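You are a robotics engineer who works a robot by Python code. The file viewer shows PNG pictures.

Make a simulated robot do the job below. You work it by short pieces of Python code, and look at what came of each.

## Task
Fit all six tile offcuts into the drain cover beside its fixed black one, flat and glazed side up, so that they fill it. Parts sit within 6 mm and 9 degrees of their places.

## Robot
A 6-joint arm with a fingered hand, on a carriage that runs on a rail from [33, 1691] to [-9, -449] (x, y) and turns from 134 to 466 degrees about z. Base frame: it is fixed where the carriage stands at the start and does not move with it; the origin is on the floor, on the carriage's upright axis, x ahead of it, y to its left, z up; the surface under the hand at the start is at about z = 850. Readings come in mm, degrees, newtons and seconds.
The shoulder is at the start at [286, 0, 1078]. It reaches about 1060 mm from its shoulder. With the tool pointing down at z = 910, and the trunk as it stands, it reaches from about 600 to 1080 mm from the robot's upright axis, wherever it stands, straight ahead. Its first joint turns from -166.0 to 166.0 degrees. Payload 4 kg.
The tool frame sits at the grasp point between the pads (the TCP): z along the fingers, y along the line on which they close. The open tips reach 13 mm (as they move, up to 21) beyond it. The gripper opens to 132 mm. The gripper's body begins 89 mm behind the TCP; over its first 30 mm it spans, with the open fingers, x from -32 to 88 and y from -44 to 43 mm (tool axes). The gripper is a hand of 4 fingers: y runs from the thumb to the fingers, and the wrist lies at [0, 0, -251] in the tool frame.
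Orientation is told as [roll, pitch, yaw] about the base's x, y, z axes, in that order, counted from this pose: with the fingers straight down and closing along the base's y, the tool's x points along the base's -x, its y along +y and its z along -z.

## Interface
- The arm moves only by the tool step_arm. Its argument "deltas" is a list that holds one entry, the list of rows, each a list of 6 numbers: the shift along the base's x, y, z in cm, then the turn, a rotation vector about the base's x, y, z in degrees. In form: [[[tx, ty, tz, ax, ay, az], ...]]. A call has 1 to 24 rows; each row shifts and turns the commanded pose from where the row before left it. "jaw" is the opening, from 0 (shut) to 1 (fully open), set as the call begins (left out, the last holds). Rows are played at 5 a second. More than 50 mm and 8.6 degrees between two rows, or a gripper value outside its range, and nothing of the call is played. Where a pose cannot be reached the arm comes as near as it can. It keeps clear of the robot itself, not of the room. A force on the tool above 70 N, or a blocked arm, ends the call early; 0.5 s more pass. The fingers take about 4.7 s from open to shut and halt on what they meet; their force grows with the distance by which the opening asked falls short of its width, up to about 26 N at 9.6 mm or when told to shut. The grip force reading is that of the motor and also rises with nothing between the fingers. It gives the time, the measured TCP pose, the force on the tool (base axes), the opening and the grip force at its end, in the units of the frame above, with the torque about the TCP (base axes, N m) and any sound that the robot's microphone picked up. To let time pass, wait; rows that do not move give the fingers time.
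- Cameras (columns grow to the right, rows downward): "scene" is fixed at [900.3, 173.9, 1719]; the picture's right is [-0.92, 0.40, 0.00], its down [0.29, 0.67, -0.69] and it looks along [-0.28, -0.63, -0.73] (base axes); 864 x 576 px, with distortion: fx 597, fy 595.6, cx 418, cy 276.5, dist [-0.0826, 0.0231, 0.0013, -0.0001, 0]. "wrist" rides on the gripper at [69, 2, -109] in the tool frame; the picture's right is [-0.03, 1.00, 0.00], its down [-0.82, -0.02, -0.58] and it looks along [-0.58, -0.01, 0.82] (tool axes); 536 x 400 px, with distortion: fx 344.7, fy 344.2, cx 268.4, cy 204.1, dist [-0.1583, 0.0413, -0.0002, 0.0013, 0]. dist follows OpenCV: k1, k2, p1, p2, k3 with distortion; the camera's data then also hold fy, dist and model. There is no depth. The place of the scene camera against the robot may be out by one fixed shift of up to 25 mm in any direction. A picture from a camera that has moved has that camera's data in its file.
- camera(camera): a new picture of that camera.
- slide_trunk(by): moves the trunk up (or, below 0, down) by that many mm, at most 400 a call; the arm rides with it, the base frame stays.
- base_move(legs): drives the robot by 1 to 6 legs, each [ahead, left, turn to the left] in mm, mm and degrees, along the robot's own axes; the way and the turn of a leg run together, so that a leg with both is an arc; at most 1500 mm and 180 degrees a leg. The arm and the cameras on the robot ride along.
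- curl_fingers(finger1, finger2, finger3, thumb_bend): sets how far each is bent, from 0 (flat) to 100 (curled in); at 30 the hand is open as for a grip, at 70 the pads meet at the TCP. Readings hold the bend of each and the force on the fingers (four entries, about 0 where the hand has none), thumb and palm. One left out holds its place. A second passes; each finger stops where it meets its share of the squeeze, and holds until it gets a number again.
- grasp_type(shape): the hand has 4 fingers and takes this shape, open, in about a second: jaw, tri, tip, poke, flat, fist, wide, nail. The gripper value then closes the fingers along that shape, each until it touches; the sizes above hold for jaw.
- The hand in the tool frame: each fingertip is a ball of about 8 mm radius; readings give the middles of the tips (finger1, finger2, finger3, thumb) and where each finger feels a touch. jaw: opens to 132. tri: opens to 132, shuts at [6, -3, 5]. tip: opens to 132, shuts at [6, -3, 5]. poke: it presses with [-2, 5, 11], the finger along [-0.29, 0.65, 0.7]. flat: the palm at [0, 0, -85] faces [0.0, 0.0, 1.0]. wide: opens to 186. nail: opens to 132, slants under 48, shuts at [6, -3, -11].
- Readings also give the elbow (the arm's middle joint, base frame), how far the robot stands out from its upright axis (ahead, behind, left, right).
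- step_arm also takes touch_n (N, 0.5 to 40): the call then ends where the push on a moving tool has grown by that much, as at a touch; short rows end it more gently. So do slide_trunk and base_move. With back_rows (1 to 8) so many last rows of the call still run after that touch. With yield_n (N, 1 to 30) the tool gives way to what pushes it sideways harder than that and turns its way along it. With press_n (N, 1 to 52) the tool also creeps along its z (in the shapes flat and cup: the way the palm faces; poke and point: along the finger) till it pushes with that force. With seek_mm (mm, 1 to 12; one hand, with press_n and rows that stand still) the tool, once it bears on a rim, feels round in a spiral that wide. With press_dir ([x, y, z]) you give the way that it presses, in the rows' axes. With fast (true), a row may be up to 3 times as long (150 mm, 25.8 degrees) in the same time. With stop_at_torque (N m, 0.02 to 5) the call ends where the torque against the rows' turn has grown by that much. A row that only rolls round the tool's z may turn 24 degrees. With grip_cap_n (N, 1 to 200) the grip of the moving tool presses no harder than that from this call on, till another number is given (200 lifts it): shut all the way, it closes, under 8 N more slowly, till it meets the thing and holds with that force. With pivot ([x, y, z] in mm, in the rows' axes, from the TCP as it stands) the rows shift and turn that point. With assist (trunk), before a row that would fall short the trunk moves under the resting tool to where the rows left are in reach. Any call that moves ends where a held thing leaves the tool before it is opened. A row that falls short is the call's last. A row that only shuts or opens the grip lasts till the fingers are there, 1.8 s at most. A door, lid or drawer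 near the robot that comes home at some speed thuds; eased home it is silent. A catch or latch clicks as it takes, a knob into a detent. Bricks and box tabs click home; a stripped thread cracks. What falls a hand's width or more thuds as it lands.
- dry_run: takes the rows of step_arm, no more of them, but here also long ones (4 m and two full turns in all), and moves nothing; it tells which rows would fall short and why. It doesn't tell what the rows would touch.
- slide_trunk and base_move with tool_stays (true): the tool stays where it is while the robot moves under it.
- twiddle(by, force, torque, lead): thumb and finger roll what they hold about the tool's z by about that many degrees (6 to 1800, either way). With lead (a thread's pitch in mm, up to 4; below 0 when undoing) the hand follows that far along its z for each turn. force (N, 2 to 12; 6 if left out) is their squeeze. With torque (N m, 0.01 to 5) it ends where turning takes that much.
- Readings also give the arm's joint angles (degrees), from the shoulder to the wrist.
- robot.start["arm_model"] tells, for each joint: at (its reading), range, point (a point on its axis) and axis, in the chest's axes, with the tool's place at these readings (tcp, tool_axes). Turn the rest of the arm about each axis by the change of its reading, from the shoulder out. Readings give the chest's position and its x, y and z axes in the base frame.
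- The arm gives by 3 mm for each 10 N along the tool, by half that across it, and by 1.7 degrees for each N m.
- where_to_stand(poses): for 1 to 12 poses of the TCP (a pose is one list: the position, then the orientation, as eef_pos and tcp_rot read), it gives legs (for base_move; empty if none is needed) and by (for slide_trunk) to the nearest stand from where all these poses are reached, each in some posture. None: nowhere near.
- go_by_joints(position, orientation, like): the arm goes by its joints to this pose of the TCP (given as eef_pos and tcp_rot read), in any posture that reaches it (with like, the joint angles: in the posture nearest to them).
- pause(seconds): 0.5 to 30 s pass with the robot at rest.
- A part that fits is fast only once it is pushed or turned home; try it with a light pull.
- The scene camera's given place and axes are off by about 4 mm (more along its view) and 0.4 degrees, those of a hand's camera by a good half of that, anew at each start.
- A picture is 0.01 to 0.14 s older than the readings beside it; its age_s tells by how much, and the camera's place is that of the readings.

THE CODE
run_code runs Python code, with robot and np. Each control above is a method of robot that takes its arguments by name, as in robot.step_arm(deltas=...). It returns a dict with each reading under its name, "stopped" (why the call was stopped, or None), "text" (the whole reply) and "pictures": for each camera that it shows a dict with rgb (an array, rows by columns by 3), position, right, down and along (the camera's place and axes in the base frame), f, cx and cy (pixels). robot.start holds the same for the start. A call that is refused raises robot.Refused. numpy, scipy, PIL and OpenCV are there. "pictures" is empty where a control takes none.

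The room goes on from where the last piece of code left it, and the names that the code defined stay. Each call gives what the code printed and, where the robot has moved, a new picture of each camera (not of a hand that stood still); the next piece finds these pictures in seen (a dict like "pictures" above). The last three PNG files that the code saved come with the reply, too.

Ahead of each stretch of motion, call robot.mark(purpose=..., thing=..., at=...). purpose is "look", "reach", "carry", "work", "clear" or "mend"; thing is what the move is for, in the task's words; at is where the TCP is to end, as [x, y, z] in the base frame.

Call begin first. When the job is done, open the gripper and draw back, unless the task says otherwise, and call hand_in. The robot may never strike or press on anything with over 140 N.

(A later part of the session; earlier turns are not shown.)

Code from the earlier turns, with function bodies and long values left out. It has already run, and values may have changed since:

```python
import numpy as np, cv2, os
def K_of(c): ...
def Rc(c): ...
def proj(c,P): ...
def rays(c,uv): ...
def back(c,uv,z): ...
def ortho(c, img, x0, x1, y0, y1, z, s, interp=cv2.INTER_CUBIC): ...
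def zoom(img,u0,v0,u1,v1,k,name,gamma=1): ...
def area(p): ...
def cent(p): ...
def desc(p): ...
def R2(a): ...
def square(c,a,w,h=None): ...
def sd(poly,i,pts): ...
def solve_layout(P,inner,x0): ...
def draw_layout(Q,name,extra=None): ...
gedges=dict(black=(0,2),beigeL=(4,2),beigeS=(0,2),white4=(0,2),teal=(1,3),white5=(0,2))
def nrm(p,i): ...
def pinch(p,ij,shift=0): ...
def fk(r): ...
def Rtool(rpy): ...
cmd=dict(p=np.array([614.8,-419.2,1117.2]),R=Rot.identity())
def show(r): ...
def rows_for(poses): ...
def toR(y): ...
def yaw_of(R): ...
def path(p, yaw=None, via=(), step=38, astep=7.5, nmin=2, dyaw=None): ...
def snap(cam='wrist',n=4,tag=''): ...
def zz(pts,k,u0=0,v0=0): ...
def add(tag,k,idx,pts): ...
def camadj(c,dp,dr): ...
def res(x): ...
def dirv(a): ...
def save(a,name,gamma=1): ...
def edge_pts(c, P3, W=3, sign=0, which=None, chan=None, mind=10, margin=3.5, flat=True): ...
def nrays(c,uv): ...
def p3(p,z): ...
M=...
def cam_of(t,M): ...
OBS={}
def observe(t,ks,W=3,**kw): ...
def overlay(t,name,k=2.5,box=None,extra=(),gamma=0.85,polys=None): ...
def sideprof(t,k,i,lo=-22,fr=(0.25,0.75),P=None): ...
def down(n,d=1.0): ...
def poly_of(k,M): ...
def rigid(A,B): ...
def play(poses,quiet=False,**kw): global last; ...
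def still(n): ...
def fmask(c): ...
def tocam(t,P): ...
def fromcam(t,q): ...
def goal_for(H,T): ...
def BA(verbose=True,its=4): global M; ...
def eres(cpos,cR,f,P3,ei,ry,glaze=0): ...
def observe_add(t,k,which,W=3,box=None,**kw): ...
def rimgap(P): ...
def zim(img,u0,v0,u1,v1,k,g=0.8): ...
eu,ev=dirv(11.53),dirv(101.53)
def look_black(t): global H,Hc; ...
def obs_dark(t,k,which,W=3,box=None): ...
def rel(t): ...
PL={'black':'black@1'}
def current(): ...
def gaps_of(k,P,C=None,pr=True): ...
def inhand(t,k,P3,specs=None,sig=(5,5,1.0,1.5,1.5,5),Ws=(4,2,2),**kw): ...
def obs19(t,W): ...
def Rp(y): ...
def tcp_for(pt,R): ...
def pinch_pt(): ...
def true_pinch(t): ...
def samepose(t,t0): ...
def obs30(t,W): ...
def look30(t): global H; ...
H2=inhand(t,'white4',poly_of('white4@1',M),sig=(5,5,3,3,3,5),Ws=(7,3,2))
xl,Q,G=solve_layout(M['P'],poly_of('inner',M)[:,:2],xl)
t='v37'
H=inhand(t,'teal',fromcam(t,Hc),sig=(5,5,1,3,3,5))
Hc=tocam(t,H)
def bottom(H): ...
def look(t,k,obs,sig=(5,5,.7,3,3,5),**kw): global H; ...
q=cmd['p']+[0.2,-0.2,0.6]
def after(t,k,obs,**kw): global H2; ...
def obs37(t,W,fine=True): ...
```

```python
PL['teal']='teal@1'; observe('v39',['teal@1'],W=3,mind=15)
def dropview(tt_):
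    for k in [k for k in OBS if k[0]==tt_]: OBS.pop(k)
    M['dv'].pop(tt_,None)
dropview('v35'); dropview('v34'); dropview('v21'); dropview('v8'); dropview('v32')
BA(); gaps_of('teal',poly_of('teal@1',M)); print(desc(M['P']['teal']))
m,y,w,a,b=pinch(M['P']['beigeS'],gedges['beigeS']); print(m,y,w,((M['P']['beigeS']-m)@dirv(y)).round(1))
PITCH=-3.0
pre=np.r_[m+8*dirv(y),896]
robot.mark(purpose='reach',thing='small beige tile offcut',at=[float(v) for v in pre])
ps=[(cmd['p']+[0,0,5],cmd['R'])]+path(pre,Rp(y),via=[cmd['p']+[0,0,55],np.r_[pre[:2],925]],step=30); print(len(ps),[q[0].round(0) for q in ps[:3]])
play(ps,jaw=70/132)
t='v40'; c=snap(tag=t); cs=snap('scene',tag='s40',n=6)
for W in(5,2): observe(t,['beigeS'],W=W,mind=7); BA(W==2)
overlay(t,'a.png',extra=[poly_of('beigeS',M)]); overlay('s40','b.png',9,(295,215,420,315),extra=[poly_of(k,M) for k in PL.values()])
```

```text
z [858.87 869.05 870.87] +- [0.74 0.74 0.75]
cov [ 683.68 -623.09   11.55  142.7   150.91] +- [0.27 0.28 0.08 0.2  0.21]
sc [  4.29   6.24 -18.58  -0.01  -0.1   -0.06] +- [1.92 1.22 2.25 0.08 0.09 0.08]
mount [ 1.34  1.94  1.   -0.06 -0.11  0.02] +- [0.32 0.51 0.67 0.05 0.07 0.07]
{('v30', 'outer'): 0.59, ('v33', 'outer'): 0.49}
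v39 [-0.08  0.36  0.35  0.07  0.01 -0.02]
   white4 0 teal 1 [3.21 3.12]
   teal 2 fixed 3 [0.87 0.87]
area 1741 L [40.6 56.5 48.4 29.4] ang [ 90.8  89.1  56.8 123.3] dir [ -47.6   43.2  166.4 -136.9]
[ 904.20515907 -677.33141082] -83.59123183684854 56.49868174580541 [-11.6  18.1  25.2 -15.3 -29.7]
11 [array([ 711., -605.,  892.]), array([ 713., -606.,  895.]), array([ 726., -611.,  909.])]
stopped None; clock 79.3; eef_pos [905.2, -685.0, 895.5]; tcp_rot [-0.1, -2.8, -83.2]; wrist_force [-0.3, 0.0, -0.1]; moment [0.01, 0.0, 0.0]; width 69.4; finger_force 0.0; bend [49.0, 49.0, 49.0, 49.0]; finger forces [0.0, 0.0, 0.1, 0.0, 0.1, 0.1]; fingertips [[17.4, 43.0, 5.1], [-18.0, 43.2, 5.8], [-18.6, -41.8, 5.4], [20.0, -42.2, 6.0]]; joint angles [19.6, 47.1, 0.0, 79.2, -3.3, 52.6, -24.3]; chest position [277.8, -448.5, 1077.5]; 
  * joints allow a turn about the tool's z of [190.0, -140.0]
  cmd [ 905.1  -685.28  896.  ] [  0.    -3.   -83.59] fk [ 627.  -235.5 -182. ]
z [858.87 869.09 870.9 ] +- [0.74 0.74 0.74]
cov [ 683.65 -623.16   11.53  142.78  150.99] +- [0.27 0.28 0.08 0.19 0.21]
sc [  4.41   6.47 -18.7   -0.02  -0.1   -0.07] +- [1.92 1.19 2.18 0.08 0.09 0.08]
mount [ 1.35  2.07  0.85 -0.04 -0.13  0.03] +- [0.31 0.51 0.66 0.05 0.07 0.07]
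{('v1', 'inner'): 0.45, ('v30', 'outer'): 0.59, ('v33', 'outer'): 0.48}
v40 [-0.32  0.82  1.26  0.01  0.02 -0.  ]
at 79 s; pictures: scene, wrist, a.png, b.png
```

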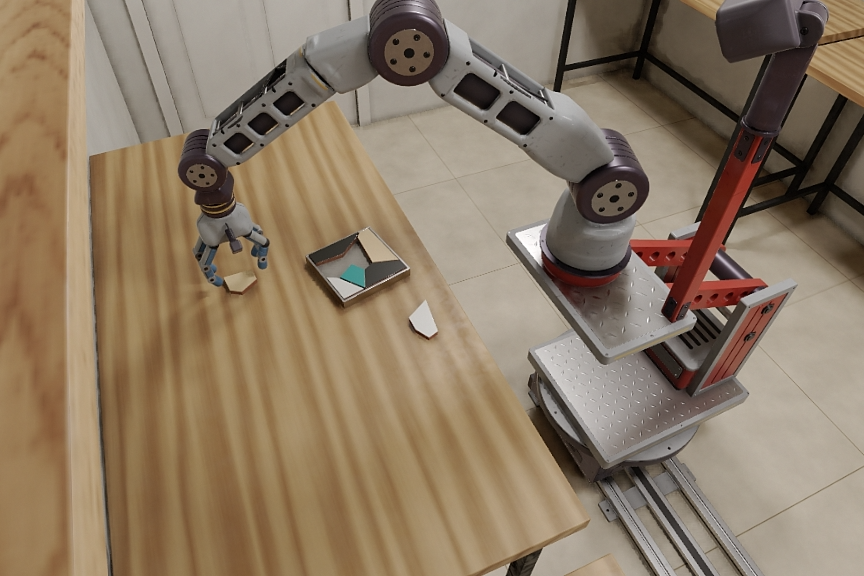

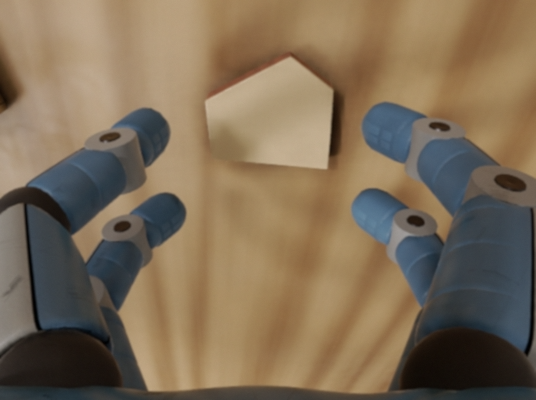

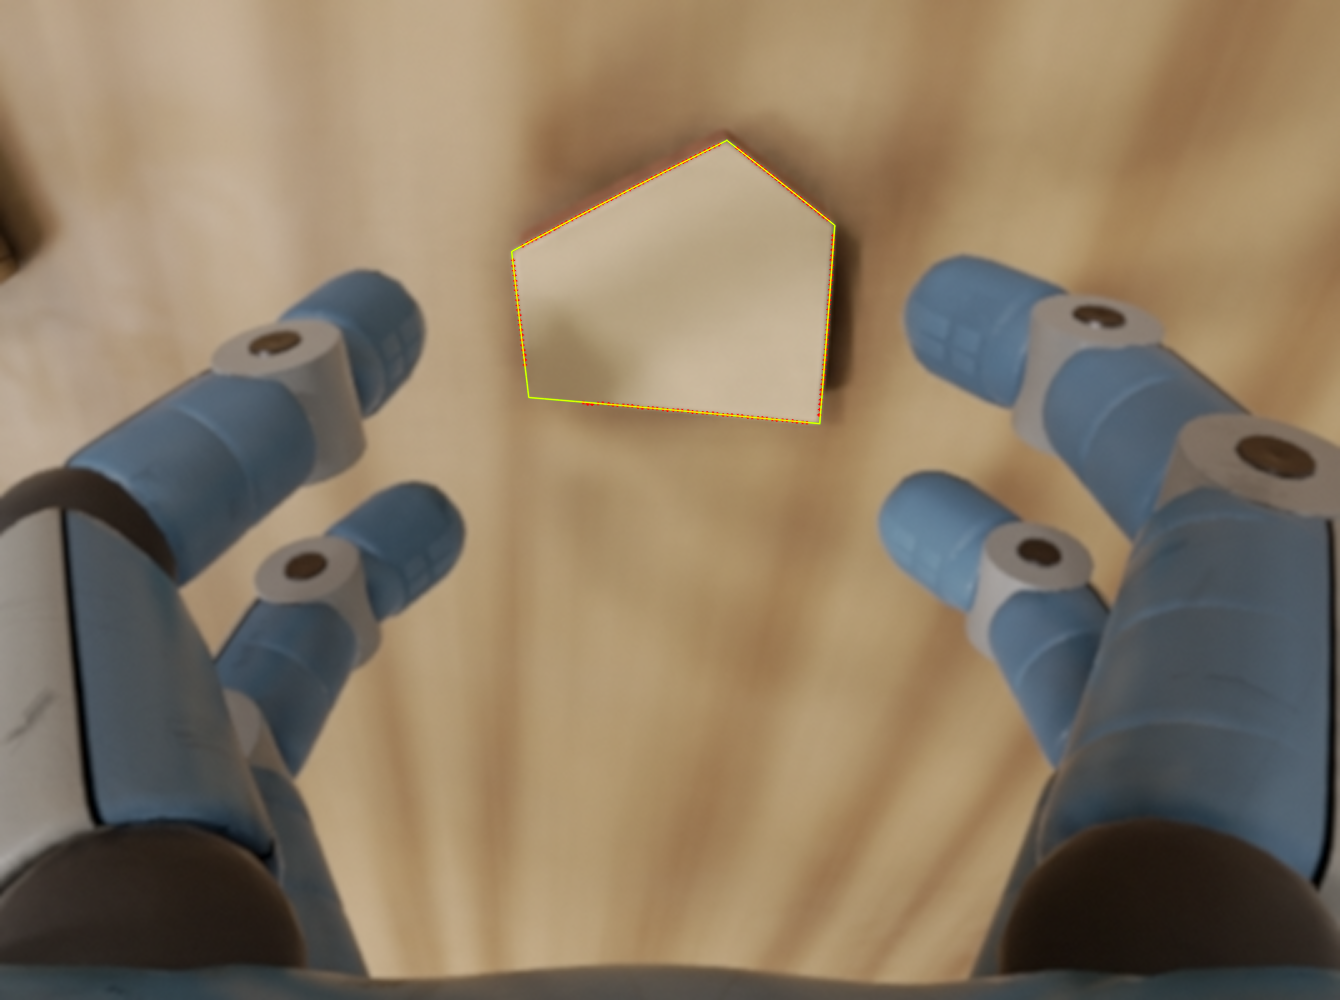

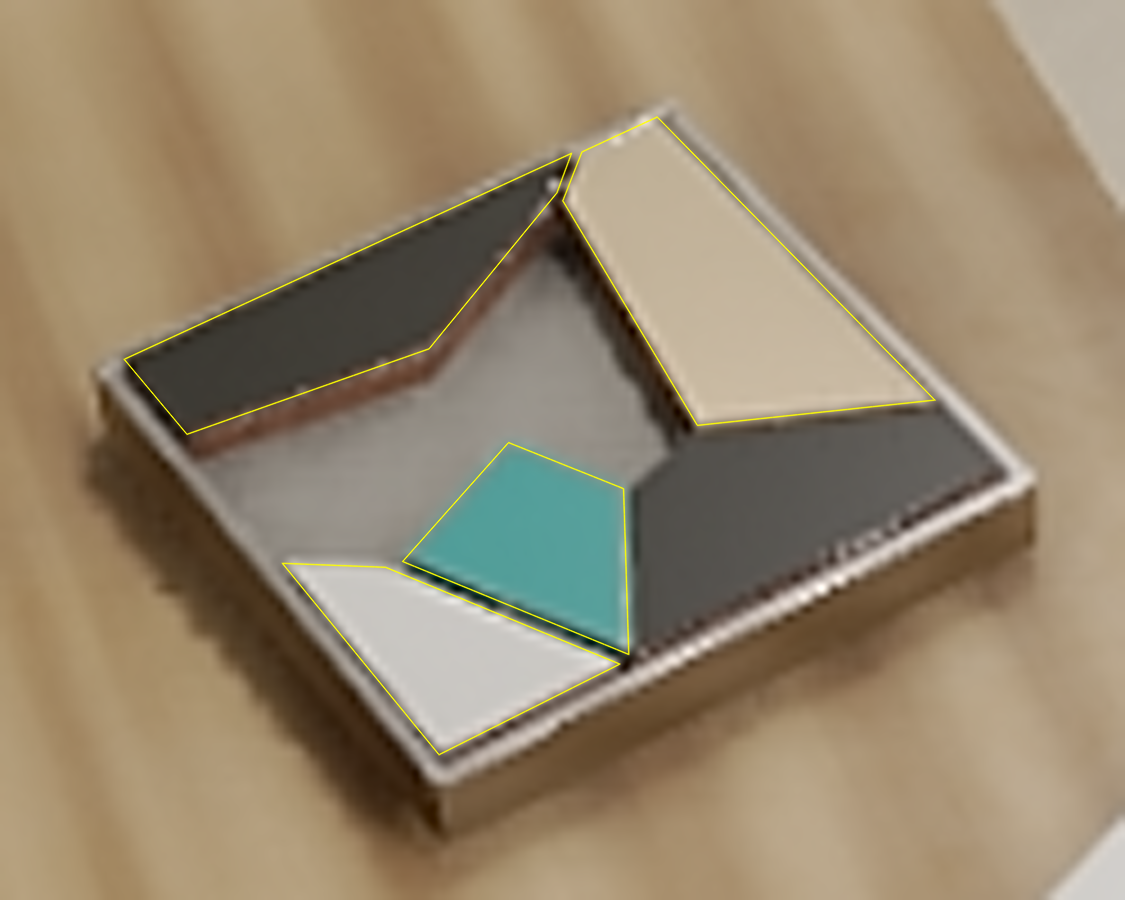

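```python
m,y,w,a,b=pinch(M['P']['beigeS'],gedges['beigeS'],shift=0.3); print(m,y,w,true_pinch('v40')-pinch_pt())
g=tcp_for(np.r_[m+0.6*dirv(y+90),860.1],Rp(y)); print(g)
robot.mark(purpose='reach',thing='small beige tile offcut',at=[float(v) for v in g])
play(path(g,Rp(y),via=[g+[0,0,20]],step=12,nmin=4),jaw=64/132)
t='v41'; c=snap(tag=t); print(c['position'])
for W in(6,2): observe(t,['beigeS'],W=W,mind=7); BA(W==2)
m,y,w,a,b=pinch(M['P']['beigeS'],gedges['beigeS'])
print(rel(t),true_pinch(t),m,R2(-y)@(true_pinch(t)[:2]-m)); overlay(t,'a.png',extra=[p3(np.array([a,b]),859)])
```

```text
[ 904.22039851 -677.77890639] -83.67008912446713 56.3511507859852 [-1.18636136  0.81618065  0.04562851]
[ 906.7697272  -695.31841564  866.03519489]
stopped None; clock 80.5; eef_pos [906.2, -694.3, 867.4]; tcp_rot [0.0, -2.9, -83.3]; wrist_force [0.6, -0.5, 0.3]; moment [-0.02, 0.02, 0.03]; width 63.7; finger_force 0.1; bend [51.0, 51.0, 51.0, 51.0]; finger forces [0.1, 0.0, 0.0, 0.0, 0.0, 0.0]; fingertips [[17.7, 41.3, 4.0], [-18.3, 39.6, 4.9], [-18.2, -39.4, 5.2], [19.0, -40.0, 6.1]]; joint angles [20.4, 49.9, 0.0, 78.5, -3.4, 50.3, -25.0]; chest position [277.7, -448.5, 1077.5]; 
  * joints allow a turn about the tool's z of [190.0, -140.0]
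  cmd [ 906.77 -695.32  866.04] [  0.    -3.   -83.67] fk [ 629.2 -246.2 -210.7]
[ 899.6 -621.   972.2]
z [858.89 869.11 870.94] +- [0.74 0.74 0.74]
cov [ 683.6  -623.22   11.52  142.87  151.09] +- [0.27 0.27 0.08 0.19 0.2 ]
sc [  4.59   6.77 -18.15  -0.02  -0.1   -0.08] +- [1.91 1.18 2.14 0.08 0.09 0.08]
mount [ 1.3   2.07  0.7  -0.03 -0.15  0.04] +- [0.3  0.5  0.66 0.05 0.06 0.07]
{('v1', 'inner'): 0.46, ('v30', 'outer'): 0.59, ('v33', 'outer'): 0.48}
v41 [-0.71  1.07  0.13  0.05  0.04 -0.01]
[-68.    1.7 110.7] [ 903.60918104 -677.33013319  860.20916093] [ 904.26367314 -677.65205071] [-0.3925562  -0.61472793]
at 80 s; pictures: scene, wrist, a.png
```

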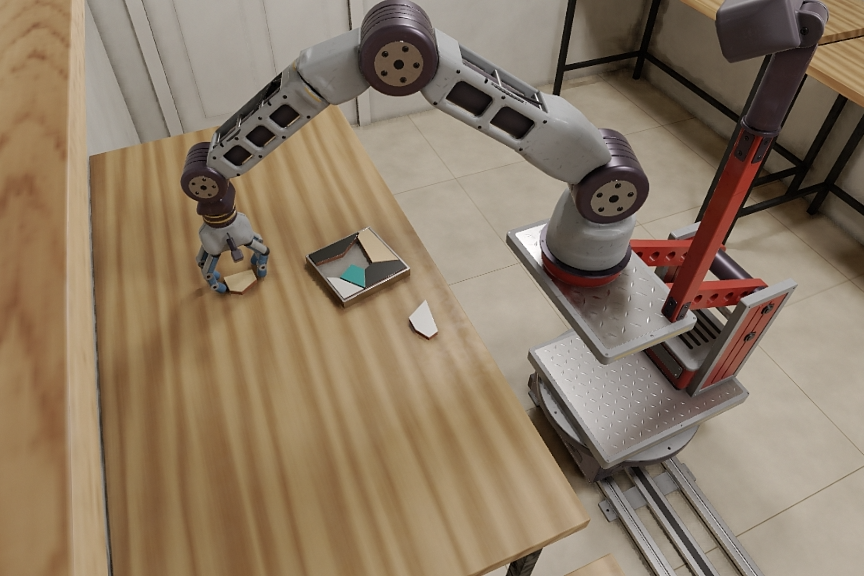

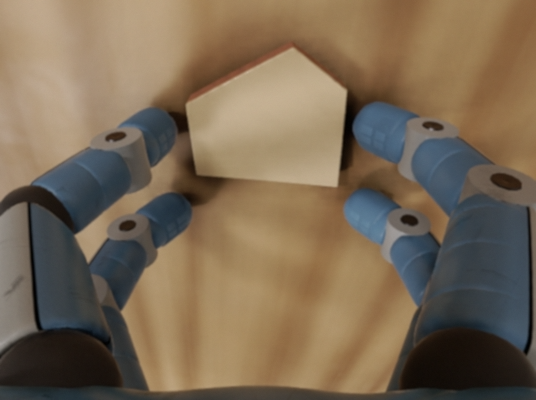

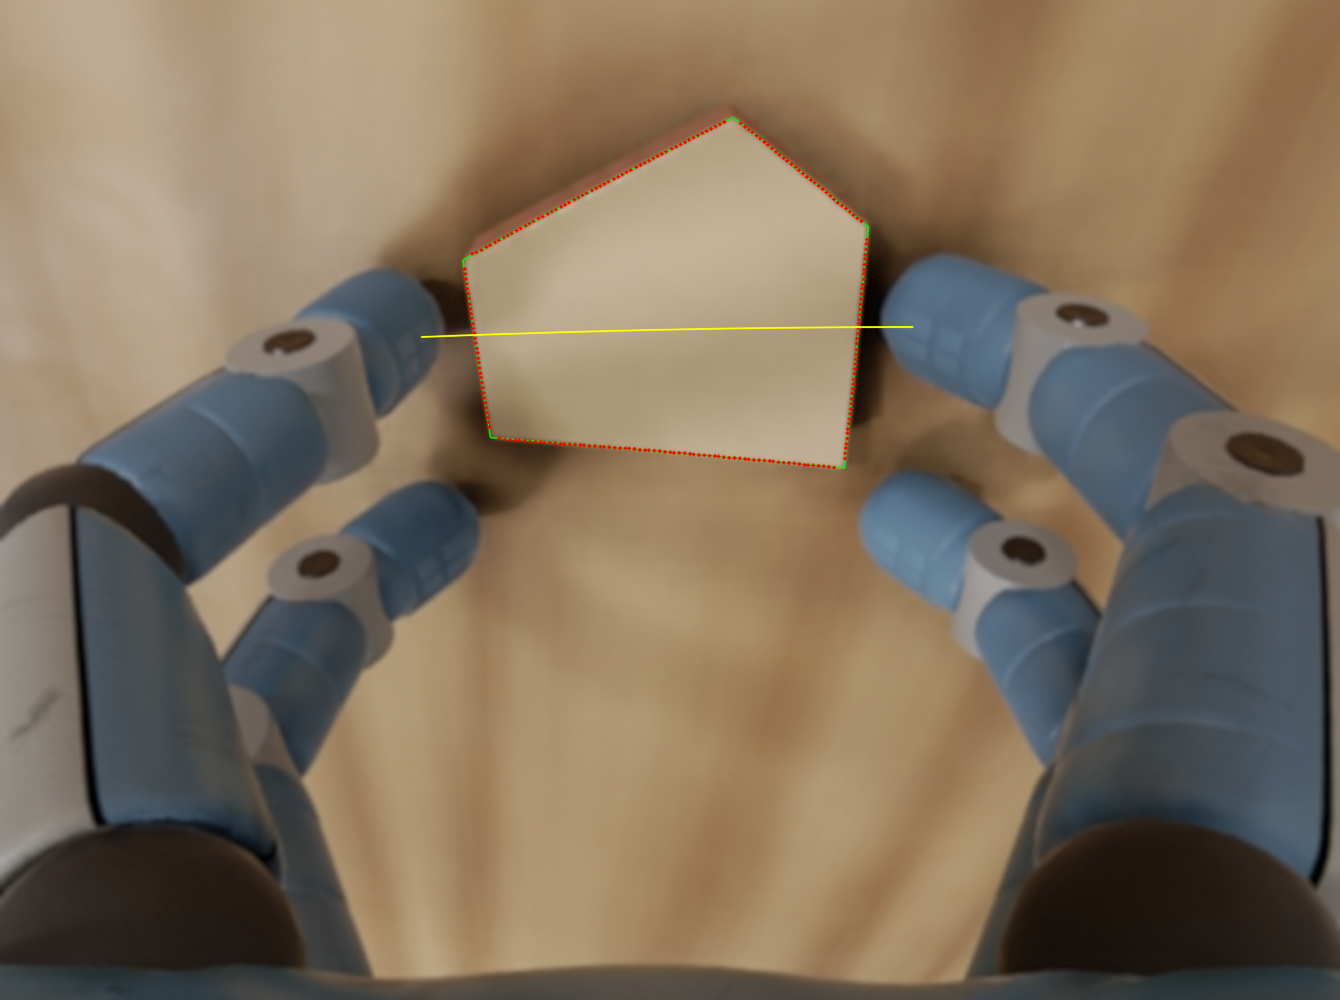

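```python
q=cmd['p']+np.r_[0.7*dirv(y),-0.2]
play([(q,cmd['R'])]*7,jaw=46/132,grip_cap_n=8)
t='v42'; c=snap(tag=t); print(c['position']); samepose(t,'v41')
H=inhand(t,'beigeS',poly_of('beigeS',M),sig=(5,5,1,2,2,5),Ws=(6,2,2),mind=7); Hc=tocam(t,H); overlay(t,'a.png',extra=[H]); M['dv'].pop(t)
from scipy.optimize import minimize
def best_fit(k,C=None,bias=None):
    p=Q[k]; c0=cent(p); f=lambda x:(p-c0)@R2(x[2]).T+c0+x[:2]
    def cost(x):
        g=gaps_of(k,f(x),C,False)
        if bias is not None: g=g+np.array(bias)[:,None]
        return np.log(np.exp(-4*g).sum())
    s=minimize(cost,np.zeros(3),method='Powell'); print('best',k,s.x.round(2)); gaps_of(k,f(s.x),C); return f(s.x)
xl,Q,G=solve_layout(M['P'],poly_of('inner',M)[:,:2],xl); print(xl.round(2))
TS=best_fit('beigeS'); C=current(); C['beigeS']=Q['beigeS']; T5=best_fit('white5',C)
```

```text
stopped None; clock 83.0; eef_pos [906.2, -696.3, 866.0]; tcp_rot [0.0, -2.9, -83.3]; wrist_force [-0.2, -0.1, 1.3]; moment [0.02, -0.02, 0.01]; width 45.5; finger_force 1.9; bend [54.0, 60.0, 60.0, 55.0]; finger forces [4.6, 0.0, 0.1, 0.0, 4.9, 0.1]; fingertips [[18.7, 33.9, 5.1], [-18.1, 25.3, 3.8], [-18.6, -25.1, 3.8], [18.4, -32.7, 6.6]]; joint angles [20.5, 50.0, 0.0, 78.6, -3.3, 50.2, -25.1]; chest position [277.7, -448.5, 1077.5]; 
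  * mean force [-0.2, -0.01, 0.04]
  * touch [[18.0, 29.5, 4.9], None, None, [18.7, -27.0, 5.8]]
  * joints allow a turn about the tool's z of [190.0, -140.0]
  cmd [ 906.85 -696.01  865.84] [  0.    -3.   -83.67] fk [ 628.2 -246.7 -212.4]
[ 898.8 -621.   970.4]
inhand v42 [ 0.1   0.93  0.18 -0.26 -0.09 -0.03] n [12 68 21 32 59] rms 0.14
[ 715.38 -672.55   52.93  636.45 -647.19  110.33  728.94 -627.95    4.48  727.78 -568.47  -32.2   701.24 -589.54   84.75  676.23 -639.39    9.43    1.6
    1.73]
best beigeS [-1.03 -0.84  0.11]
   black 2 beigeS 1 [2.57 2.53]
   beigeS 2 rim 2 [2.66 2.7 ]
   beigeS 3 white4 1 [3.7  3.58]
   beigeS 4 teal 0 [2.58 2.49]
best white5 [ 0.29 -1.35  0.13]
   beigeL 2 white5 0 [1.25 1.13]
   white5 1 black 3 [1.54 1.67]
   beigeS 0 white5 2 [1.12 1.4 ]
   teal 3 white5 3 [2.19 1.82]
   white5 4 fixed 2 [3.01 2.94]
at 83 s; pictures: scene, wrist, a.png
```

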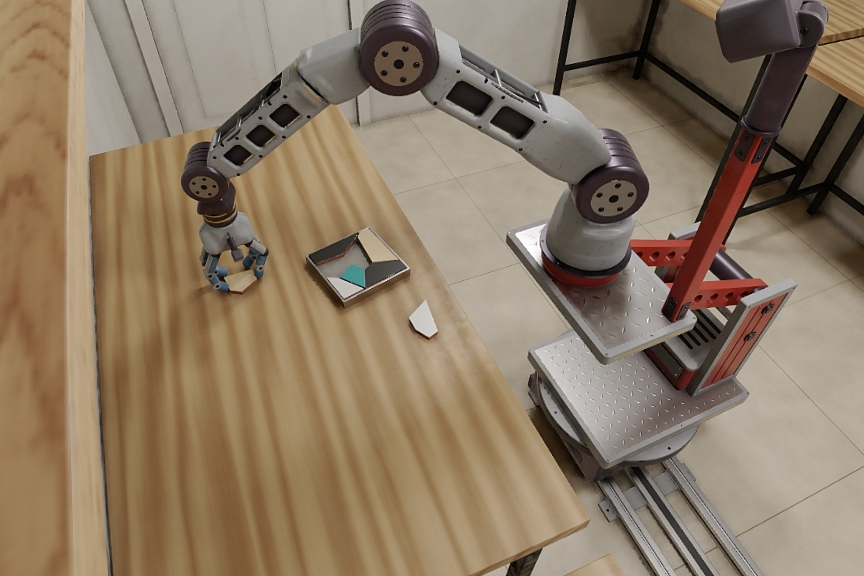

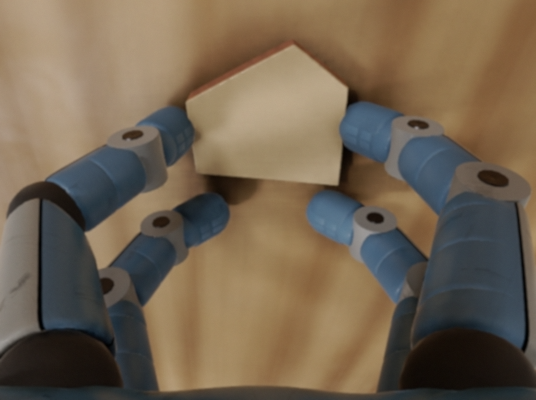

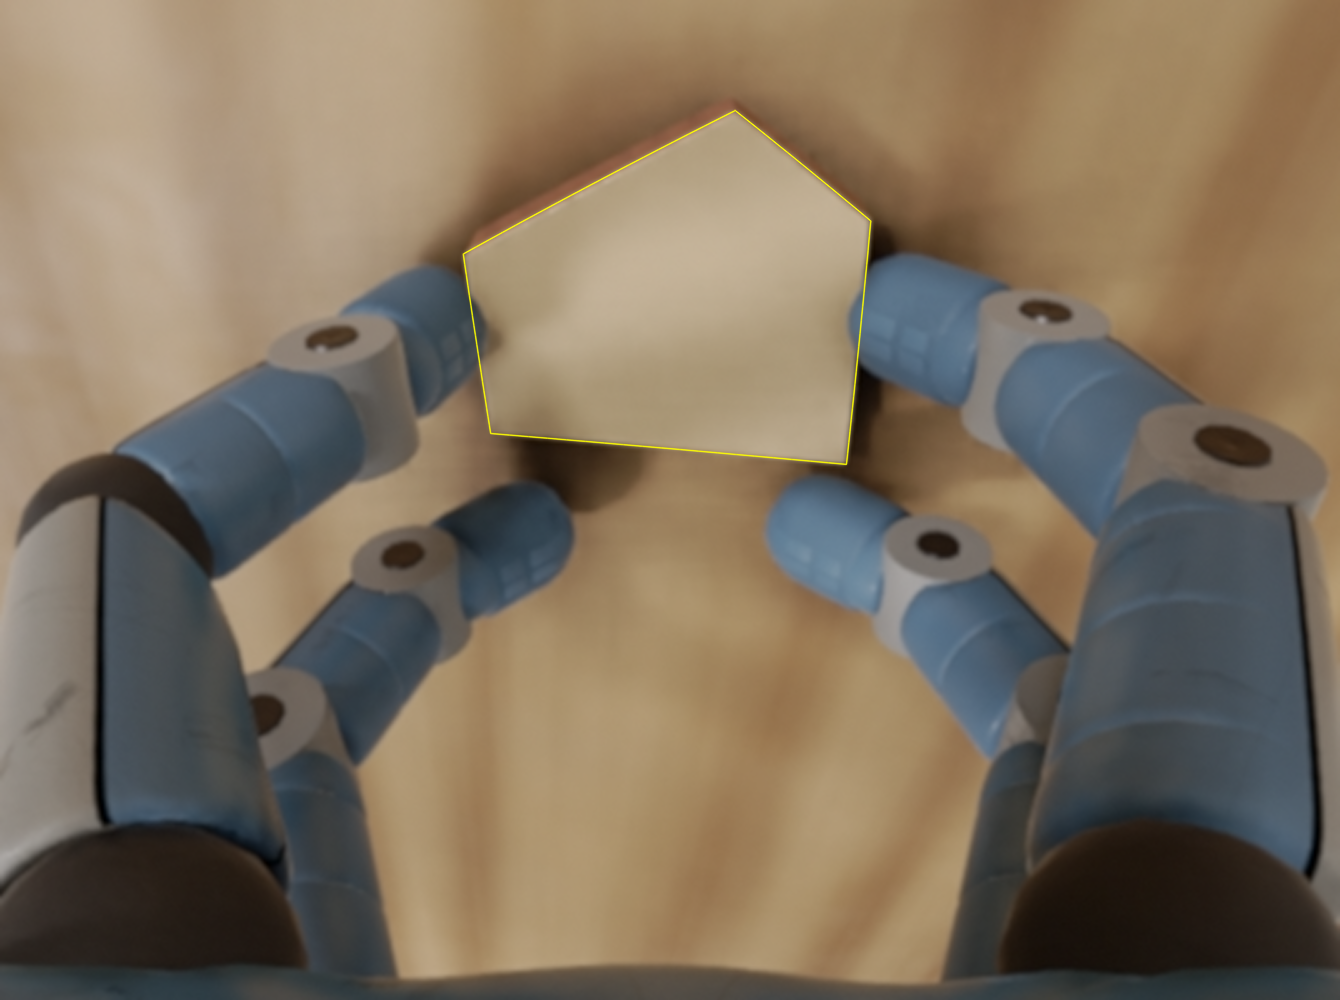

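```python
g,gy=goal_for(H,Q['beigeS']-0.7*ev); print(g,gy)
robot.mark(purpose='carry',thing='small beige tile offcut',at=[float(g[0]),float(g[1]),885])
ps=[(cmd['p']+[0,0,2.5],cmd['R'])]+path(np.r_[g,890.5],Rp(gy),via=[cmd['p']+[0,0,60],np.r_[g,918]],step=24,astep=7.5); print(len(ps),[q[0].round(0) for q in ps])
play(ps)
t='v43'; c=snap(tag=t); print(c['position']); cs=snap('scene',tag='s43')
H=inhand(t,'beigeS',fromcam(t,Hc),sig=(5,5,1,3,3,5),chan=(1,0,-.7),mind=7)
overlay(t,'a.png',extra=[poly_of(k,M) for k in('inner','outer','fixed',*PL.values())]+[H])
```

```text
[ 731.36868063 -648.00176459] -79.15985093977217
12 [array([ 907., -696.,  868.]), array([ 906., -696.,  872.]), array([ 899., -694.,  886.]), array([ 880., -689.,  899.]), array([ 859., -683.,  906.]), array([ 837., -677.,  910.]), array([ 814., -671.,  911.]), array([ 792., -665.,  911.]), array([ 769., -658.,  909.]), array([ 747., -652.,  904.]), array([ 734., -649.,  896.]), array([ 731., -648.,  890.])]
stopped None; clock 85.9; eef_pos [727.8, -649.6, 891.1]; tcp_rot [-0.1, -2.9, -79.3]; wrist_force [-0.2, 0.6, -0.4]; moment [0.0, -0.07, 0.01]; width 45.3; finger_force 1.9; bend [54.0, 61.0, 61.0, 55.0]; finger forces [5.2, 0.0, 0.0, 0.0, 5.1, 0.1]; fingertips [[18.7, 33.9, 5.1], [-17.7, 22.5, 4.4], [-18.8, -22.7, 3.5], [18.4, -32.7, 6.6]]; joint angles [22.6, 29.1, 0.0, 116.4, -4.5, 33.1, -29.5]; chest position [277.7, -448.5, 1077.5]; 
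  * touch [[18.5, 28.5, 5.3], None, None, [18.8, -26.5, 5.5]]
  * joints allow a turn about the tool's z of [200.0, -140.0]
  cmd [ 731.37 -648.    890.5 ] [  0.    -3.   -79.16] fk [ 451.6 -199.7 -187.2]
[ 718.3 -574.2  995.3]
inhand v43 [ 0.21 -0.16 -0.35 -0.09  0.95 -0.44] n [13 68 21 23] rms 0.16
at 86 s; pictures: scene, wrist, a.png
```

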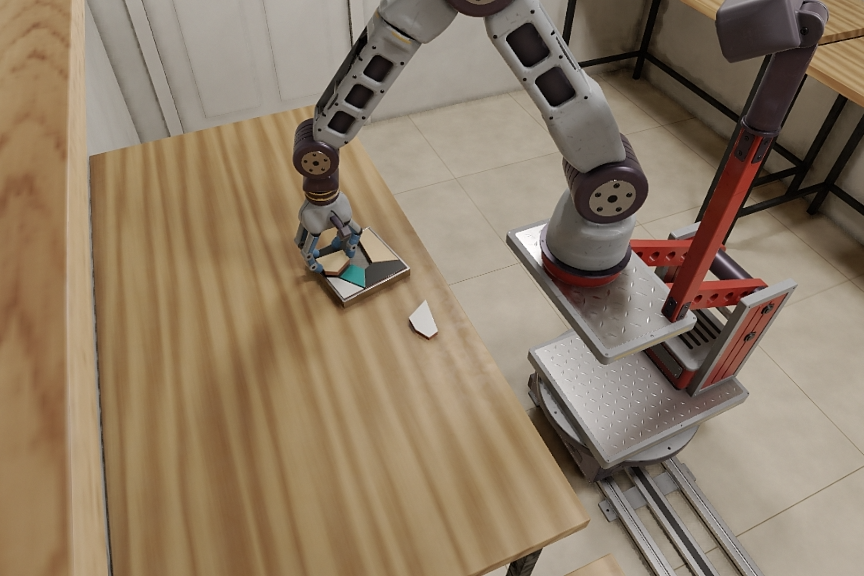

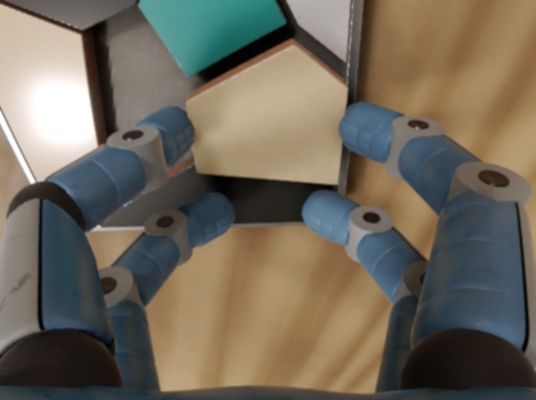

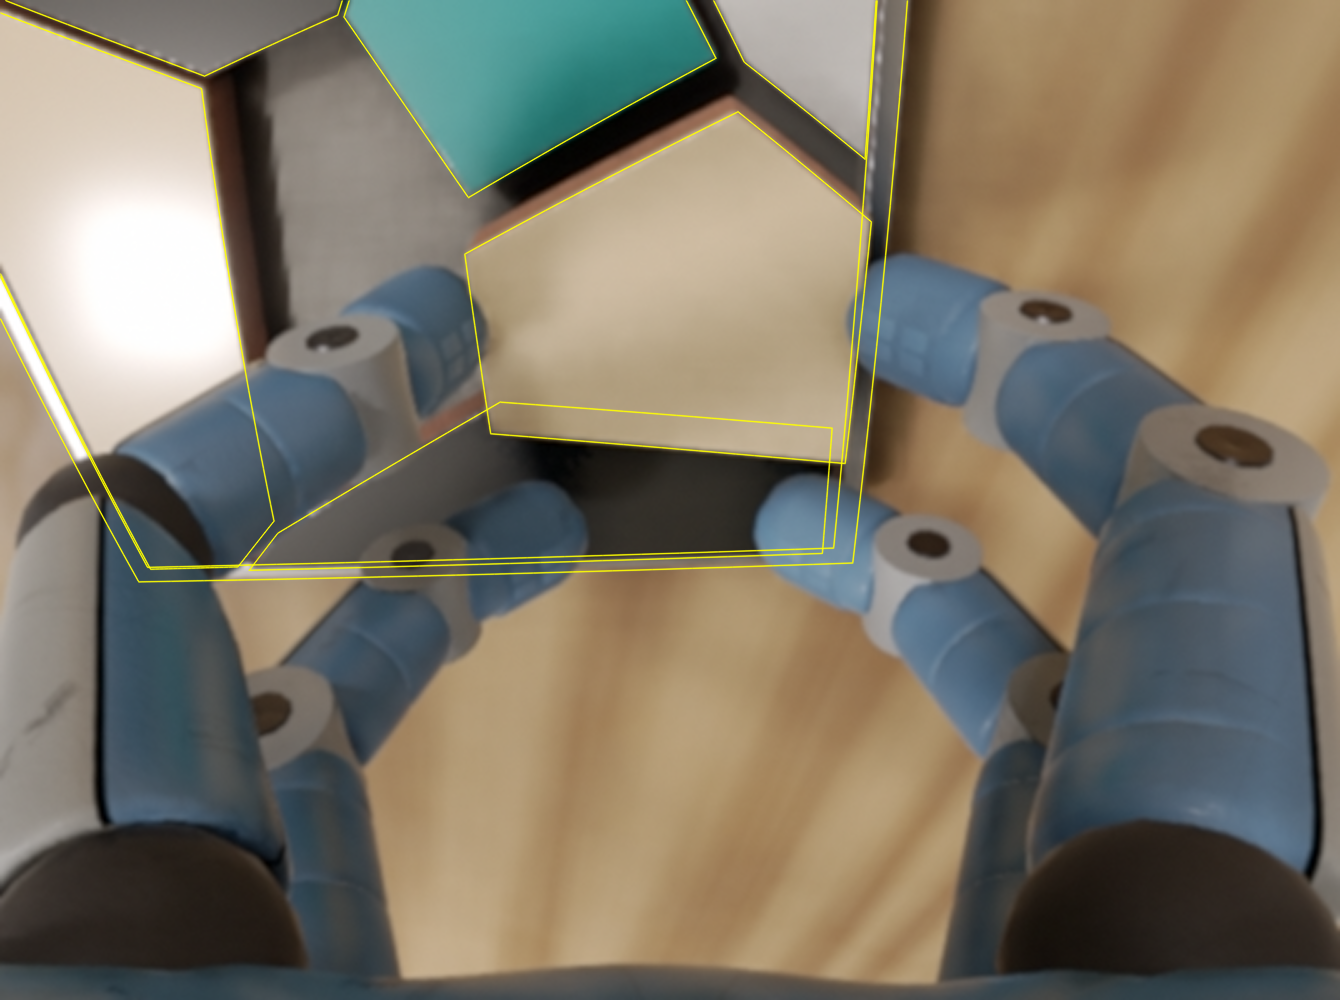

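```python
def obs43(t,W,fine=True):
    observe_add(t,'beigeL@1',[2,3],W=W,box=(0,0,105,135),mind=40); observe_add(t,'white4@2',[0,1],W=W,box=(280,0,350,75),mind=40)
    observe_add(t,'teal@1',[0,1,3],W=W,box=(125,0,295,90),mind=25); observe_add(t,'black@1',[0],W=W,box=(240,210,298,240))
    if fine:
        observe_add(t,'outer',[2],W=W,box=(340,0,375,95),mind=6,chan=(-1,0,1))
t='v43'; obs43(t,5,False); BA(False,3); obs43(t,2); BA()
H=inhand(t,'beigeS',fromcam(t,Hc),sig=(5,5,.7,3,3,5),mind=15); Hc=tocam(t,H)
print(H.round(1)); gaps_of('beigeS',H); gaps_of('beigeS',bottom(H)); print(rel(t),true_pinch(t))
print('to nominal',rigid(H[:,:2],Q['beigeS'])[0],R2(-11.53)@(cent(Q['beigeS'])-cent(H[:,:2])))
overlay(t,'a.png',extra=[H],gamma=0.7)
```

```text
z [858.88 869.11 870.93] +- [0.74 0.74 0.74]
cov [ 683.6  -623.22   11.51  142.87  151.09] +- [0.26 0.27 0.08 0.19 0.2 ]
sc [  4.63   6.76 -18.15  -0.02  -0.1   -0.09] +- [1.91 1.17 2.13 0.08 0.09 0.08]
mount [ 1.29  2.08  0.7  -0.03 -0.14  0.04] +- [0.3  0.5  0.66 0.04 0.06 0.07]
{('v1', 'inner'): 0.46, ('v30', 'outer'): 0.59, ('v33', 'outer'): 0.48, ('v43', 'outer'): 0.57}
v43 [-0.14 -0.08  0.31 -0.    0.01  0.14]
inhand v43 [ 0.05 -0.1  -0.45 -0.39  0.54 -0.25] n [11 68 21 32 58] rms 0.13
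[[ 697.9 -624.5  882.2]
 [ 702.9 -653.8  882.6]
 [ 760.  -650.8  882.1]
 [ 752.5 -611.1  881.6]
 [ 731.6 -600.   881.6]]
   black 2 beigeS 1 [0.23 0.99]
   beigeS 2 rim 2 [2.04 1.5 ]
   beigeS 3 white4 1 [4.88 4.41]
   beigeS 4 teal 0 [5.07 4.53]
   black 2 beigeS 1 [0.11 0.87]
   beigeS 2 rim 2 [2.13 1.6 ]
   beigeS 3 white4 1 [5.03 4.55]
   beigeS 4 teal 0 [5.12 4.59]
[-67.1   2.1 109.5] [ 727.34948075 -631.1519429   883.4940069 ]
to nominal 0.7035308388917598 [0.18286596 2.7071464 ]
at 86 s; pictures: a.png
```

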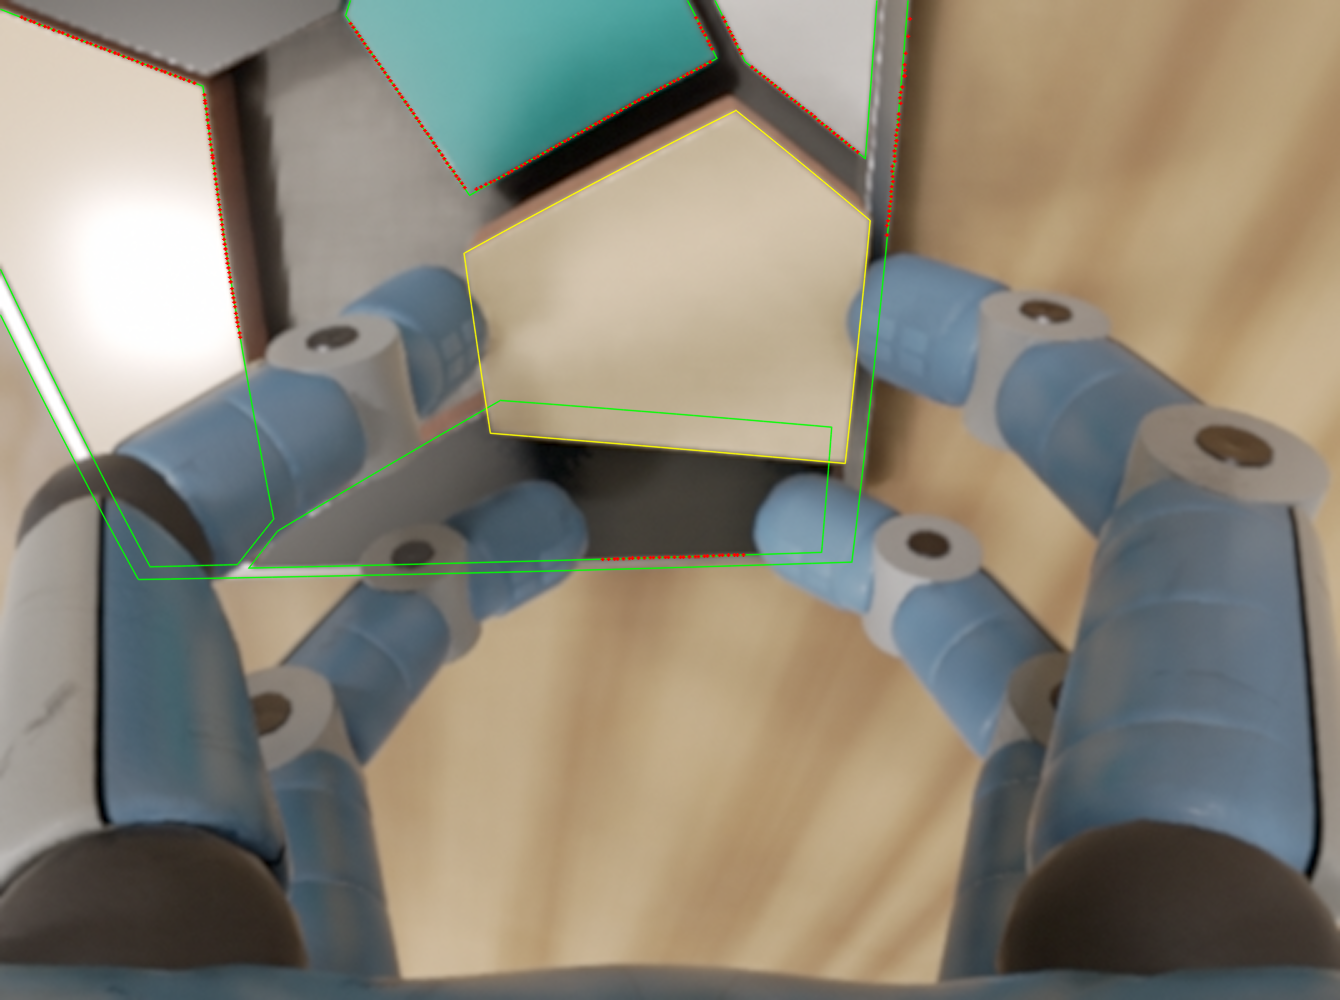

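```python
def adjust(dxy,dyaw,drops):
    c0=cent(H[:,:2]); q=np.r_[R2(dyaw)@(cmd['p'][:2]-c0)+c0+dxy,cmd['p'][2]]; Rq=toR(dyaw)*cmd['R']
    return [(q-[0,0,d],Rq) for d in drops]
play(adjust(1.5*ev+0.0*eu,0.7,(0.6,2,3.3,4.3)),touch_n=3.5)
look('v44','beigeS',obs43,mind=15)
```

```text
stopped None; clock 87.2; eef_pos [729.7, -646.5, 885.6]; tcp_rot [-0.1, -2.9, -78.7]; wrist_force [-0.1, -0.3, -0.5]; moment [-0.02, 0.03, 0.01]; width 47.4; finger_force 3.5; bend [54.0, 59.0, 59.0, 55.0]; finger forces [3.3, 0.0, 0.0, 0.0, 3.3, 0.0]; fingertips [[18.7, 33.9, 5.1], [-18.3, 26.7, 3.6], [-17.7, -26.6, 3.9], [19.0, -33.9, 6.2]]; joint angles [22.4, 29.6, 0.0, 116.5, -4.6, 32.5, -30.0]; chest position [277.8, -448.5, 1077.5]; 
  * touch [[18.3, 28.7, 6.3], None, None, [18.7, -28.2, 6.1]]
  * joints allow a turn about the tool's z of [200.0, -140.0]
  cmd [ 731.28 -646.51  886.2 ] [  0.    -3.   -78.46] fk [ 452.4 -198.1 -191.9]
inhand v44 [-0.14 -0.01  0.05  0.14  0.32  0.17] n [14 65 20 32 59] rms 0.12
[[ 698.  -623.7  878. ]
 [ 703.4 -652.9  878.2]
 [ 760.5 -649.   877.4]
 [ 752.3 -609.5  877.1]
 [ 731.2 -598.6  877.3]]
   black 2 beigeS 1 [1.97 1.8 ]
   beigeS 2 rim 2 [1.21 1.33]
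   beigeS 3 white4 1 [3.49 3.38]
   beigeS 4 teal 0 [3.79 3.96]
bottom
   black 2 beigeS 1 [1.88 1.71]
   beigeS 2 rim 2 [1.34 1.46]
   beigeS 3 white4 1 [3.62 3.52]
   beigeS 4 teal 0 [3.8  3.97]
[-66.7   2.4 109.4] [ 727.39886626 -630.05821795  879.08046405]
to nominal -0.22115887719848912 [-0.47849078  1.39534051]
at 87 s; pictures: scene, wrist, a.png
```

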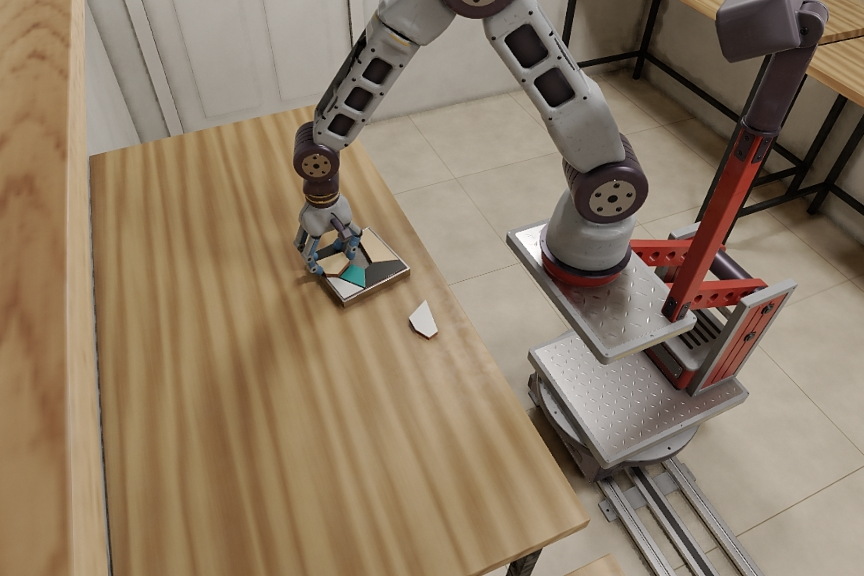

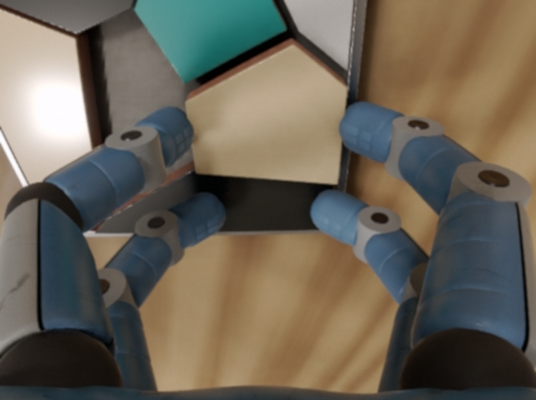

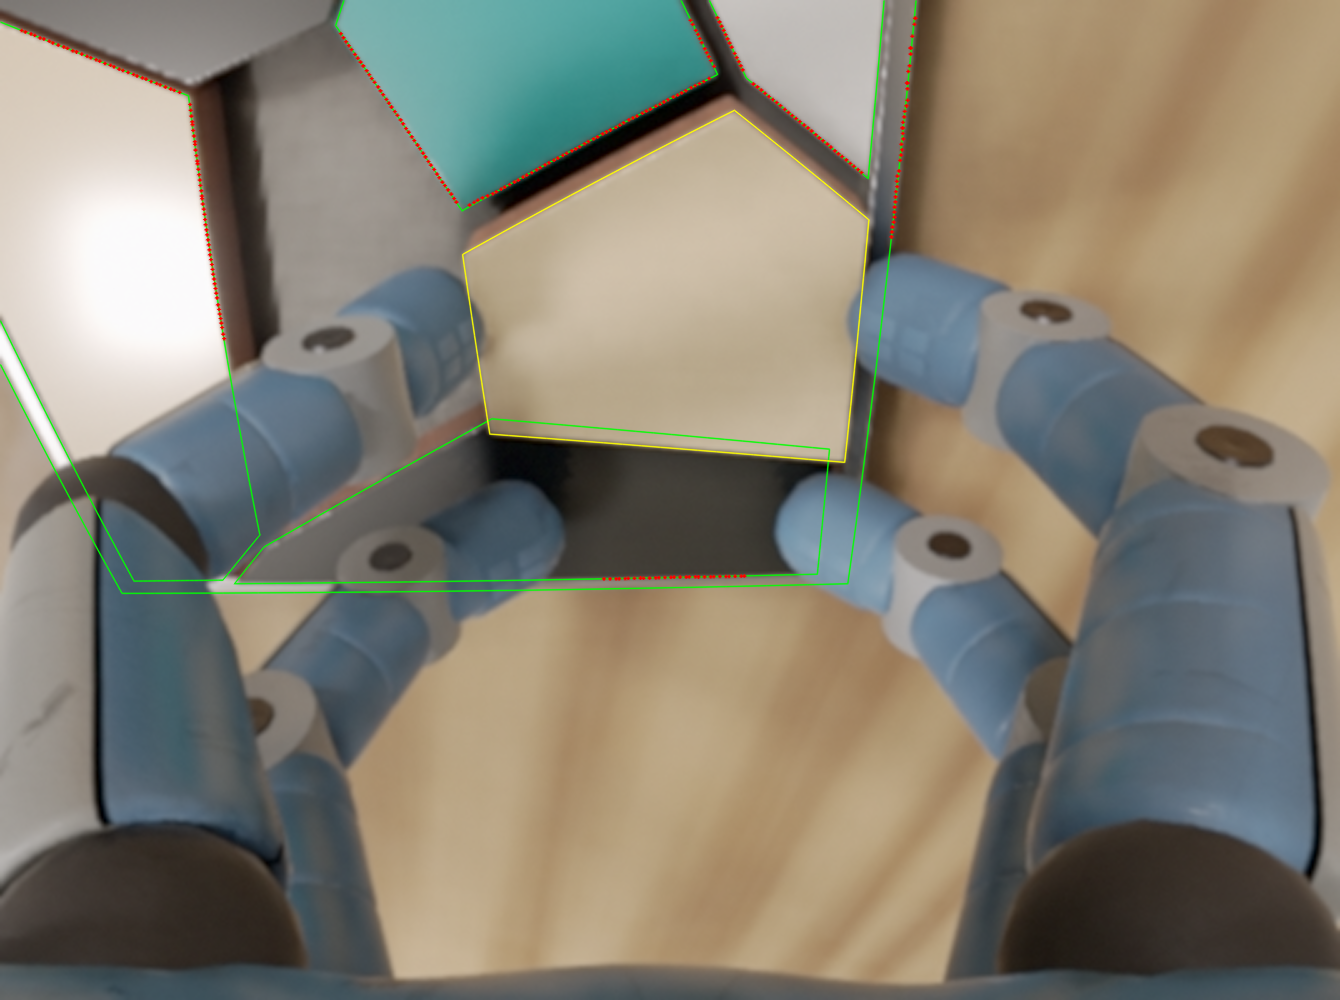

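```python
robot.mark(purpose='clear',thing='small beige tile offcut',at=[float(v) for v in cmd['p']])
play(still(1),jaw=64/132)
after('v45','beigeS',obs43,mind=15)
PL['beigeS']='beigeS@1'; observe('v45',['beigeS@1'],W=3,mind=15); dropview('v43'); BA()
gaps_of('beigeS',poly_of('beigeS@1',M)); T5=best_fit('white5')
```

```text
stopped None; clock 88.4; eef_pos [729.7, -646.5, 885.8]; tcp_rot [-0.1, -2.9, -78.7]; wrist_force [0.3, 0.0, 0.8]; moment [0.02, -0.02, 0.01]; width 63.4; finger_force 0.0; bend [50.0, 51.0, 51.0, 51.0]; finger forces [0.1, 0.0, 0.1, 0.0, 0.0, 0.0]; fingertips [[17.6, 41.3, 5.2], [-17.2, 38.7, 5.4], [-18.4, -38.9, 6.2], [18.9, -40.0, 6.3]]; joint angles [22.4, 29.6, 0.0, 116.5, -4.6, 32.5, -30.0]; chest position [277.8, -448.5, 1077.5]; 
  * mean force [0.06, 0.08, -0.25]
  * joints allow a turn about the tool's z of [200.0, -140.0]
  cmd [ 731.28 -646.51  886.2 ] [  0.    -3.   -78.46] fk [ 452.4 -198.1 -191.9]
inhand v45 [-0.69  0.13 -1.17 -0.81 -0.37  0.08] n [32 65 44 30 55] rms 0.08
[[ 697.3 -623.6  869.5]
 [ 702.7 -652.8  870. ]
 [ 759.8 -648.8  870.3]
 [ 751.6 -609.3  869.7]
 [ 730.5 -598.5  869.4]]
   black 2 beigeS 1 [2.17 1.91]
   beigeS 2 rim 2 [1.78 1.96]
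   beigeS 3 white4 1 [3.62 3.56]
   beigeS 4 teal 0 [3.28 3.5 ]
z [858.89 869.13 870.94] +- [0.74 0.74 0.74]
cov [ 683.56 -623.24   11.51  142.92  151.15] +- [0.26 0.27 0.08 0.19 0.2 ]
sc [  4.65   6.87 -18.71  -0.05  -0.1   -0.09] +- [1.91 1.17 2.11 0.08 0.09 0.08]
mount [ 1.32  2.14  0.65 -0.02 -0.14  0.04] +- [0.29 0.5  0.65 0.04 0.06 0.07]
{('v1', 'inner'): 0.48, ('v30', 'outer'): 0.59, ('v33', 'outer'): 0.49, ('v45', 'outer'): 0.57}
v45 [ 0.7   0.42  0.46 -0.01 -0.06  0.13]
   black 2 beigeS 1 [2.64 2.41]
   beigeS 2 rim 2 [1.86 2.07]
   beigeS 3 white4 1 [3.42 3.35]
   beigeS 4 teal 0 [3.01 3.19]
best white5 [ 0.14 -1.53  0.11]
   beigeL 2 white5 0 [1.21 1.06]
   white5 1 black 3 [1.51 1.64]
   beigeS 0 white5 2 [1.02 1.45]
   teal 3 white5 3 [2.28 2.1 ]
   white5 4 fixed 2 [3.11 3.04]
at 88 s; pictures: scene, wrist, a.png
```

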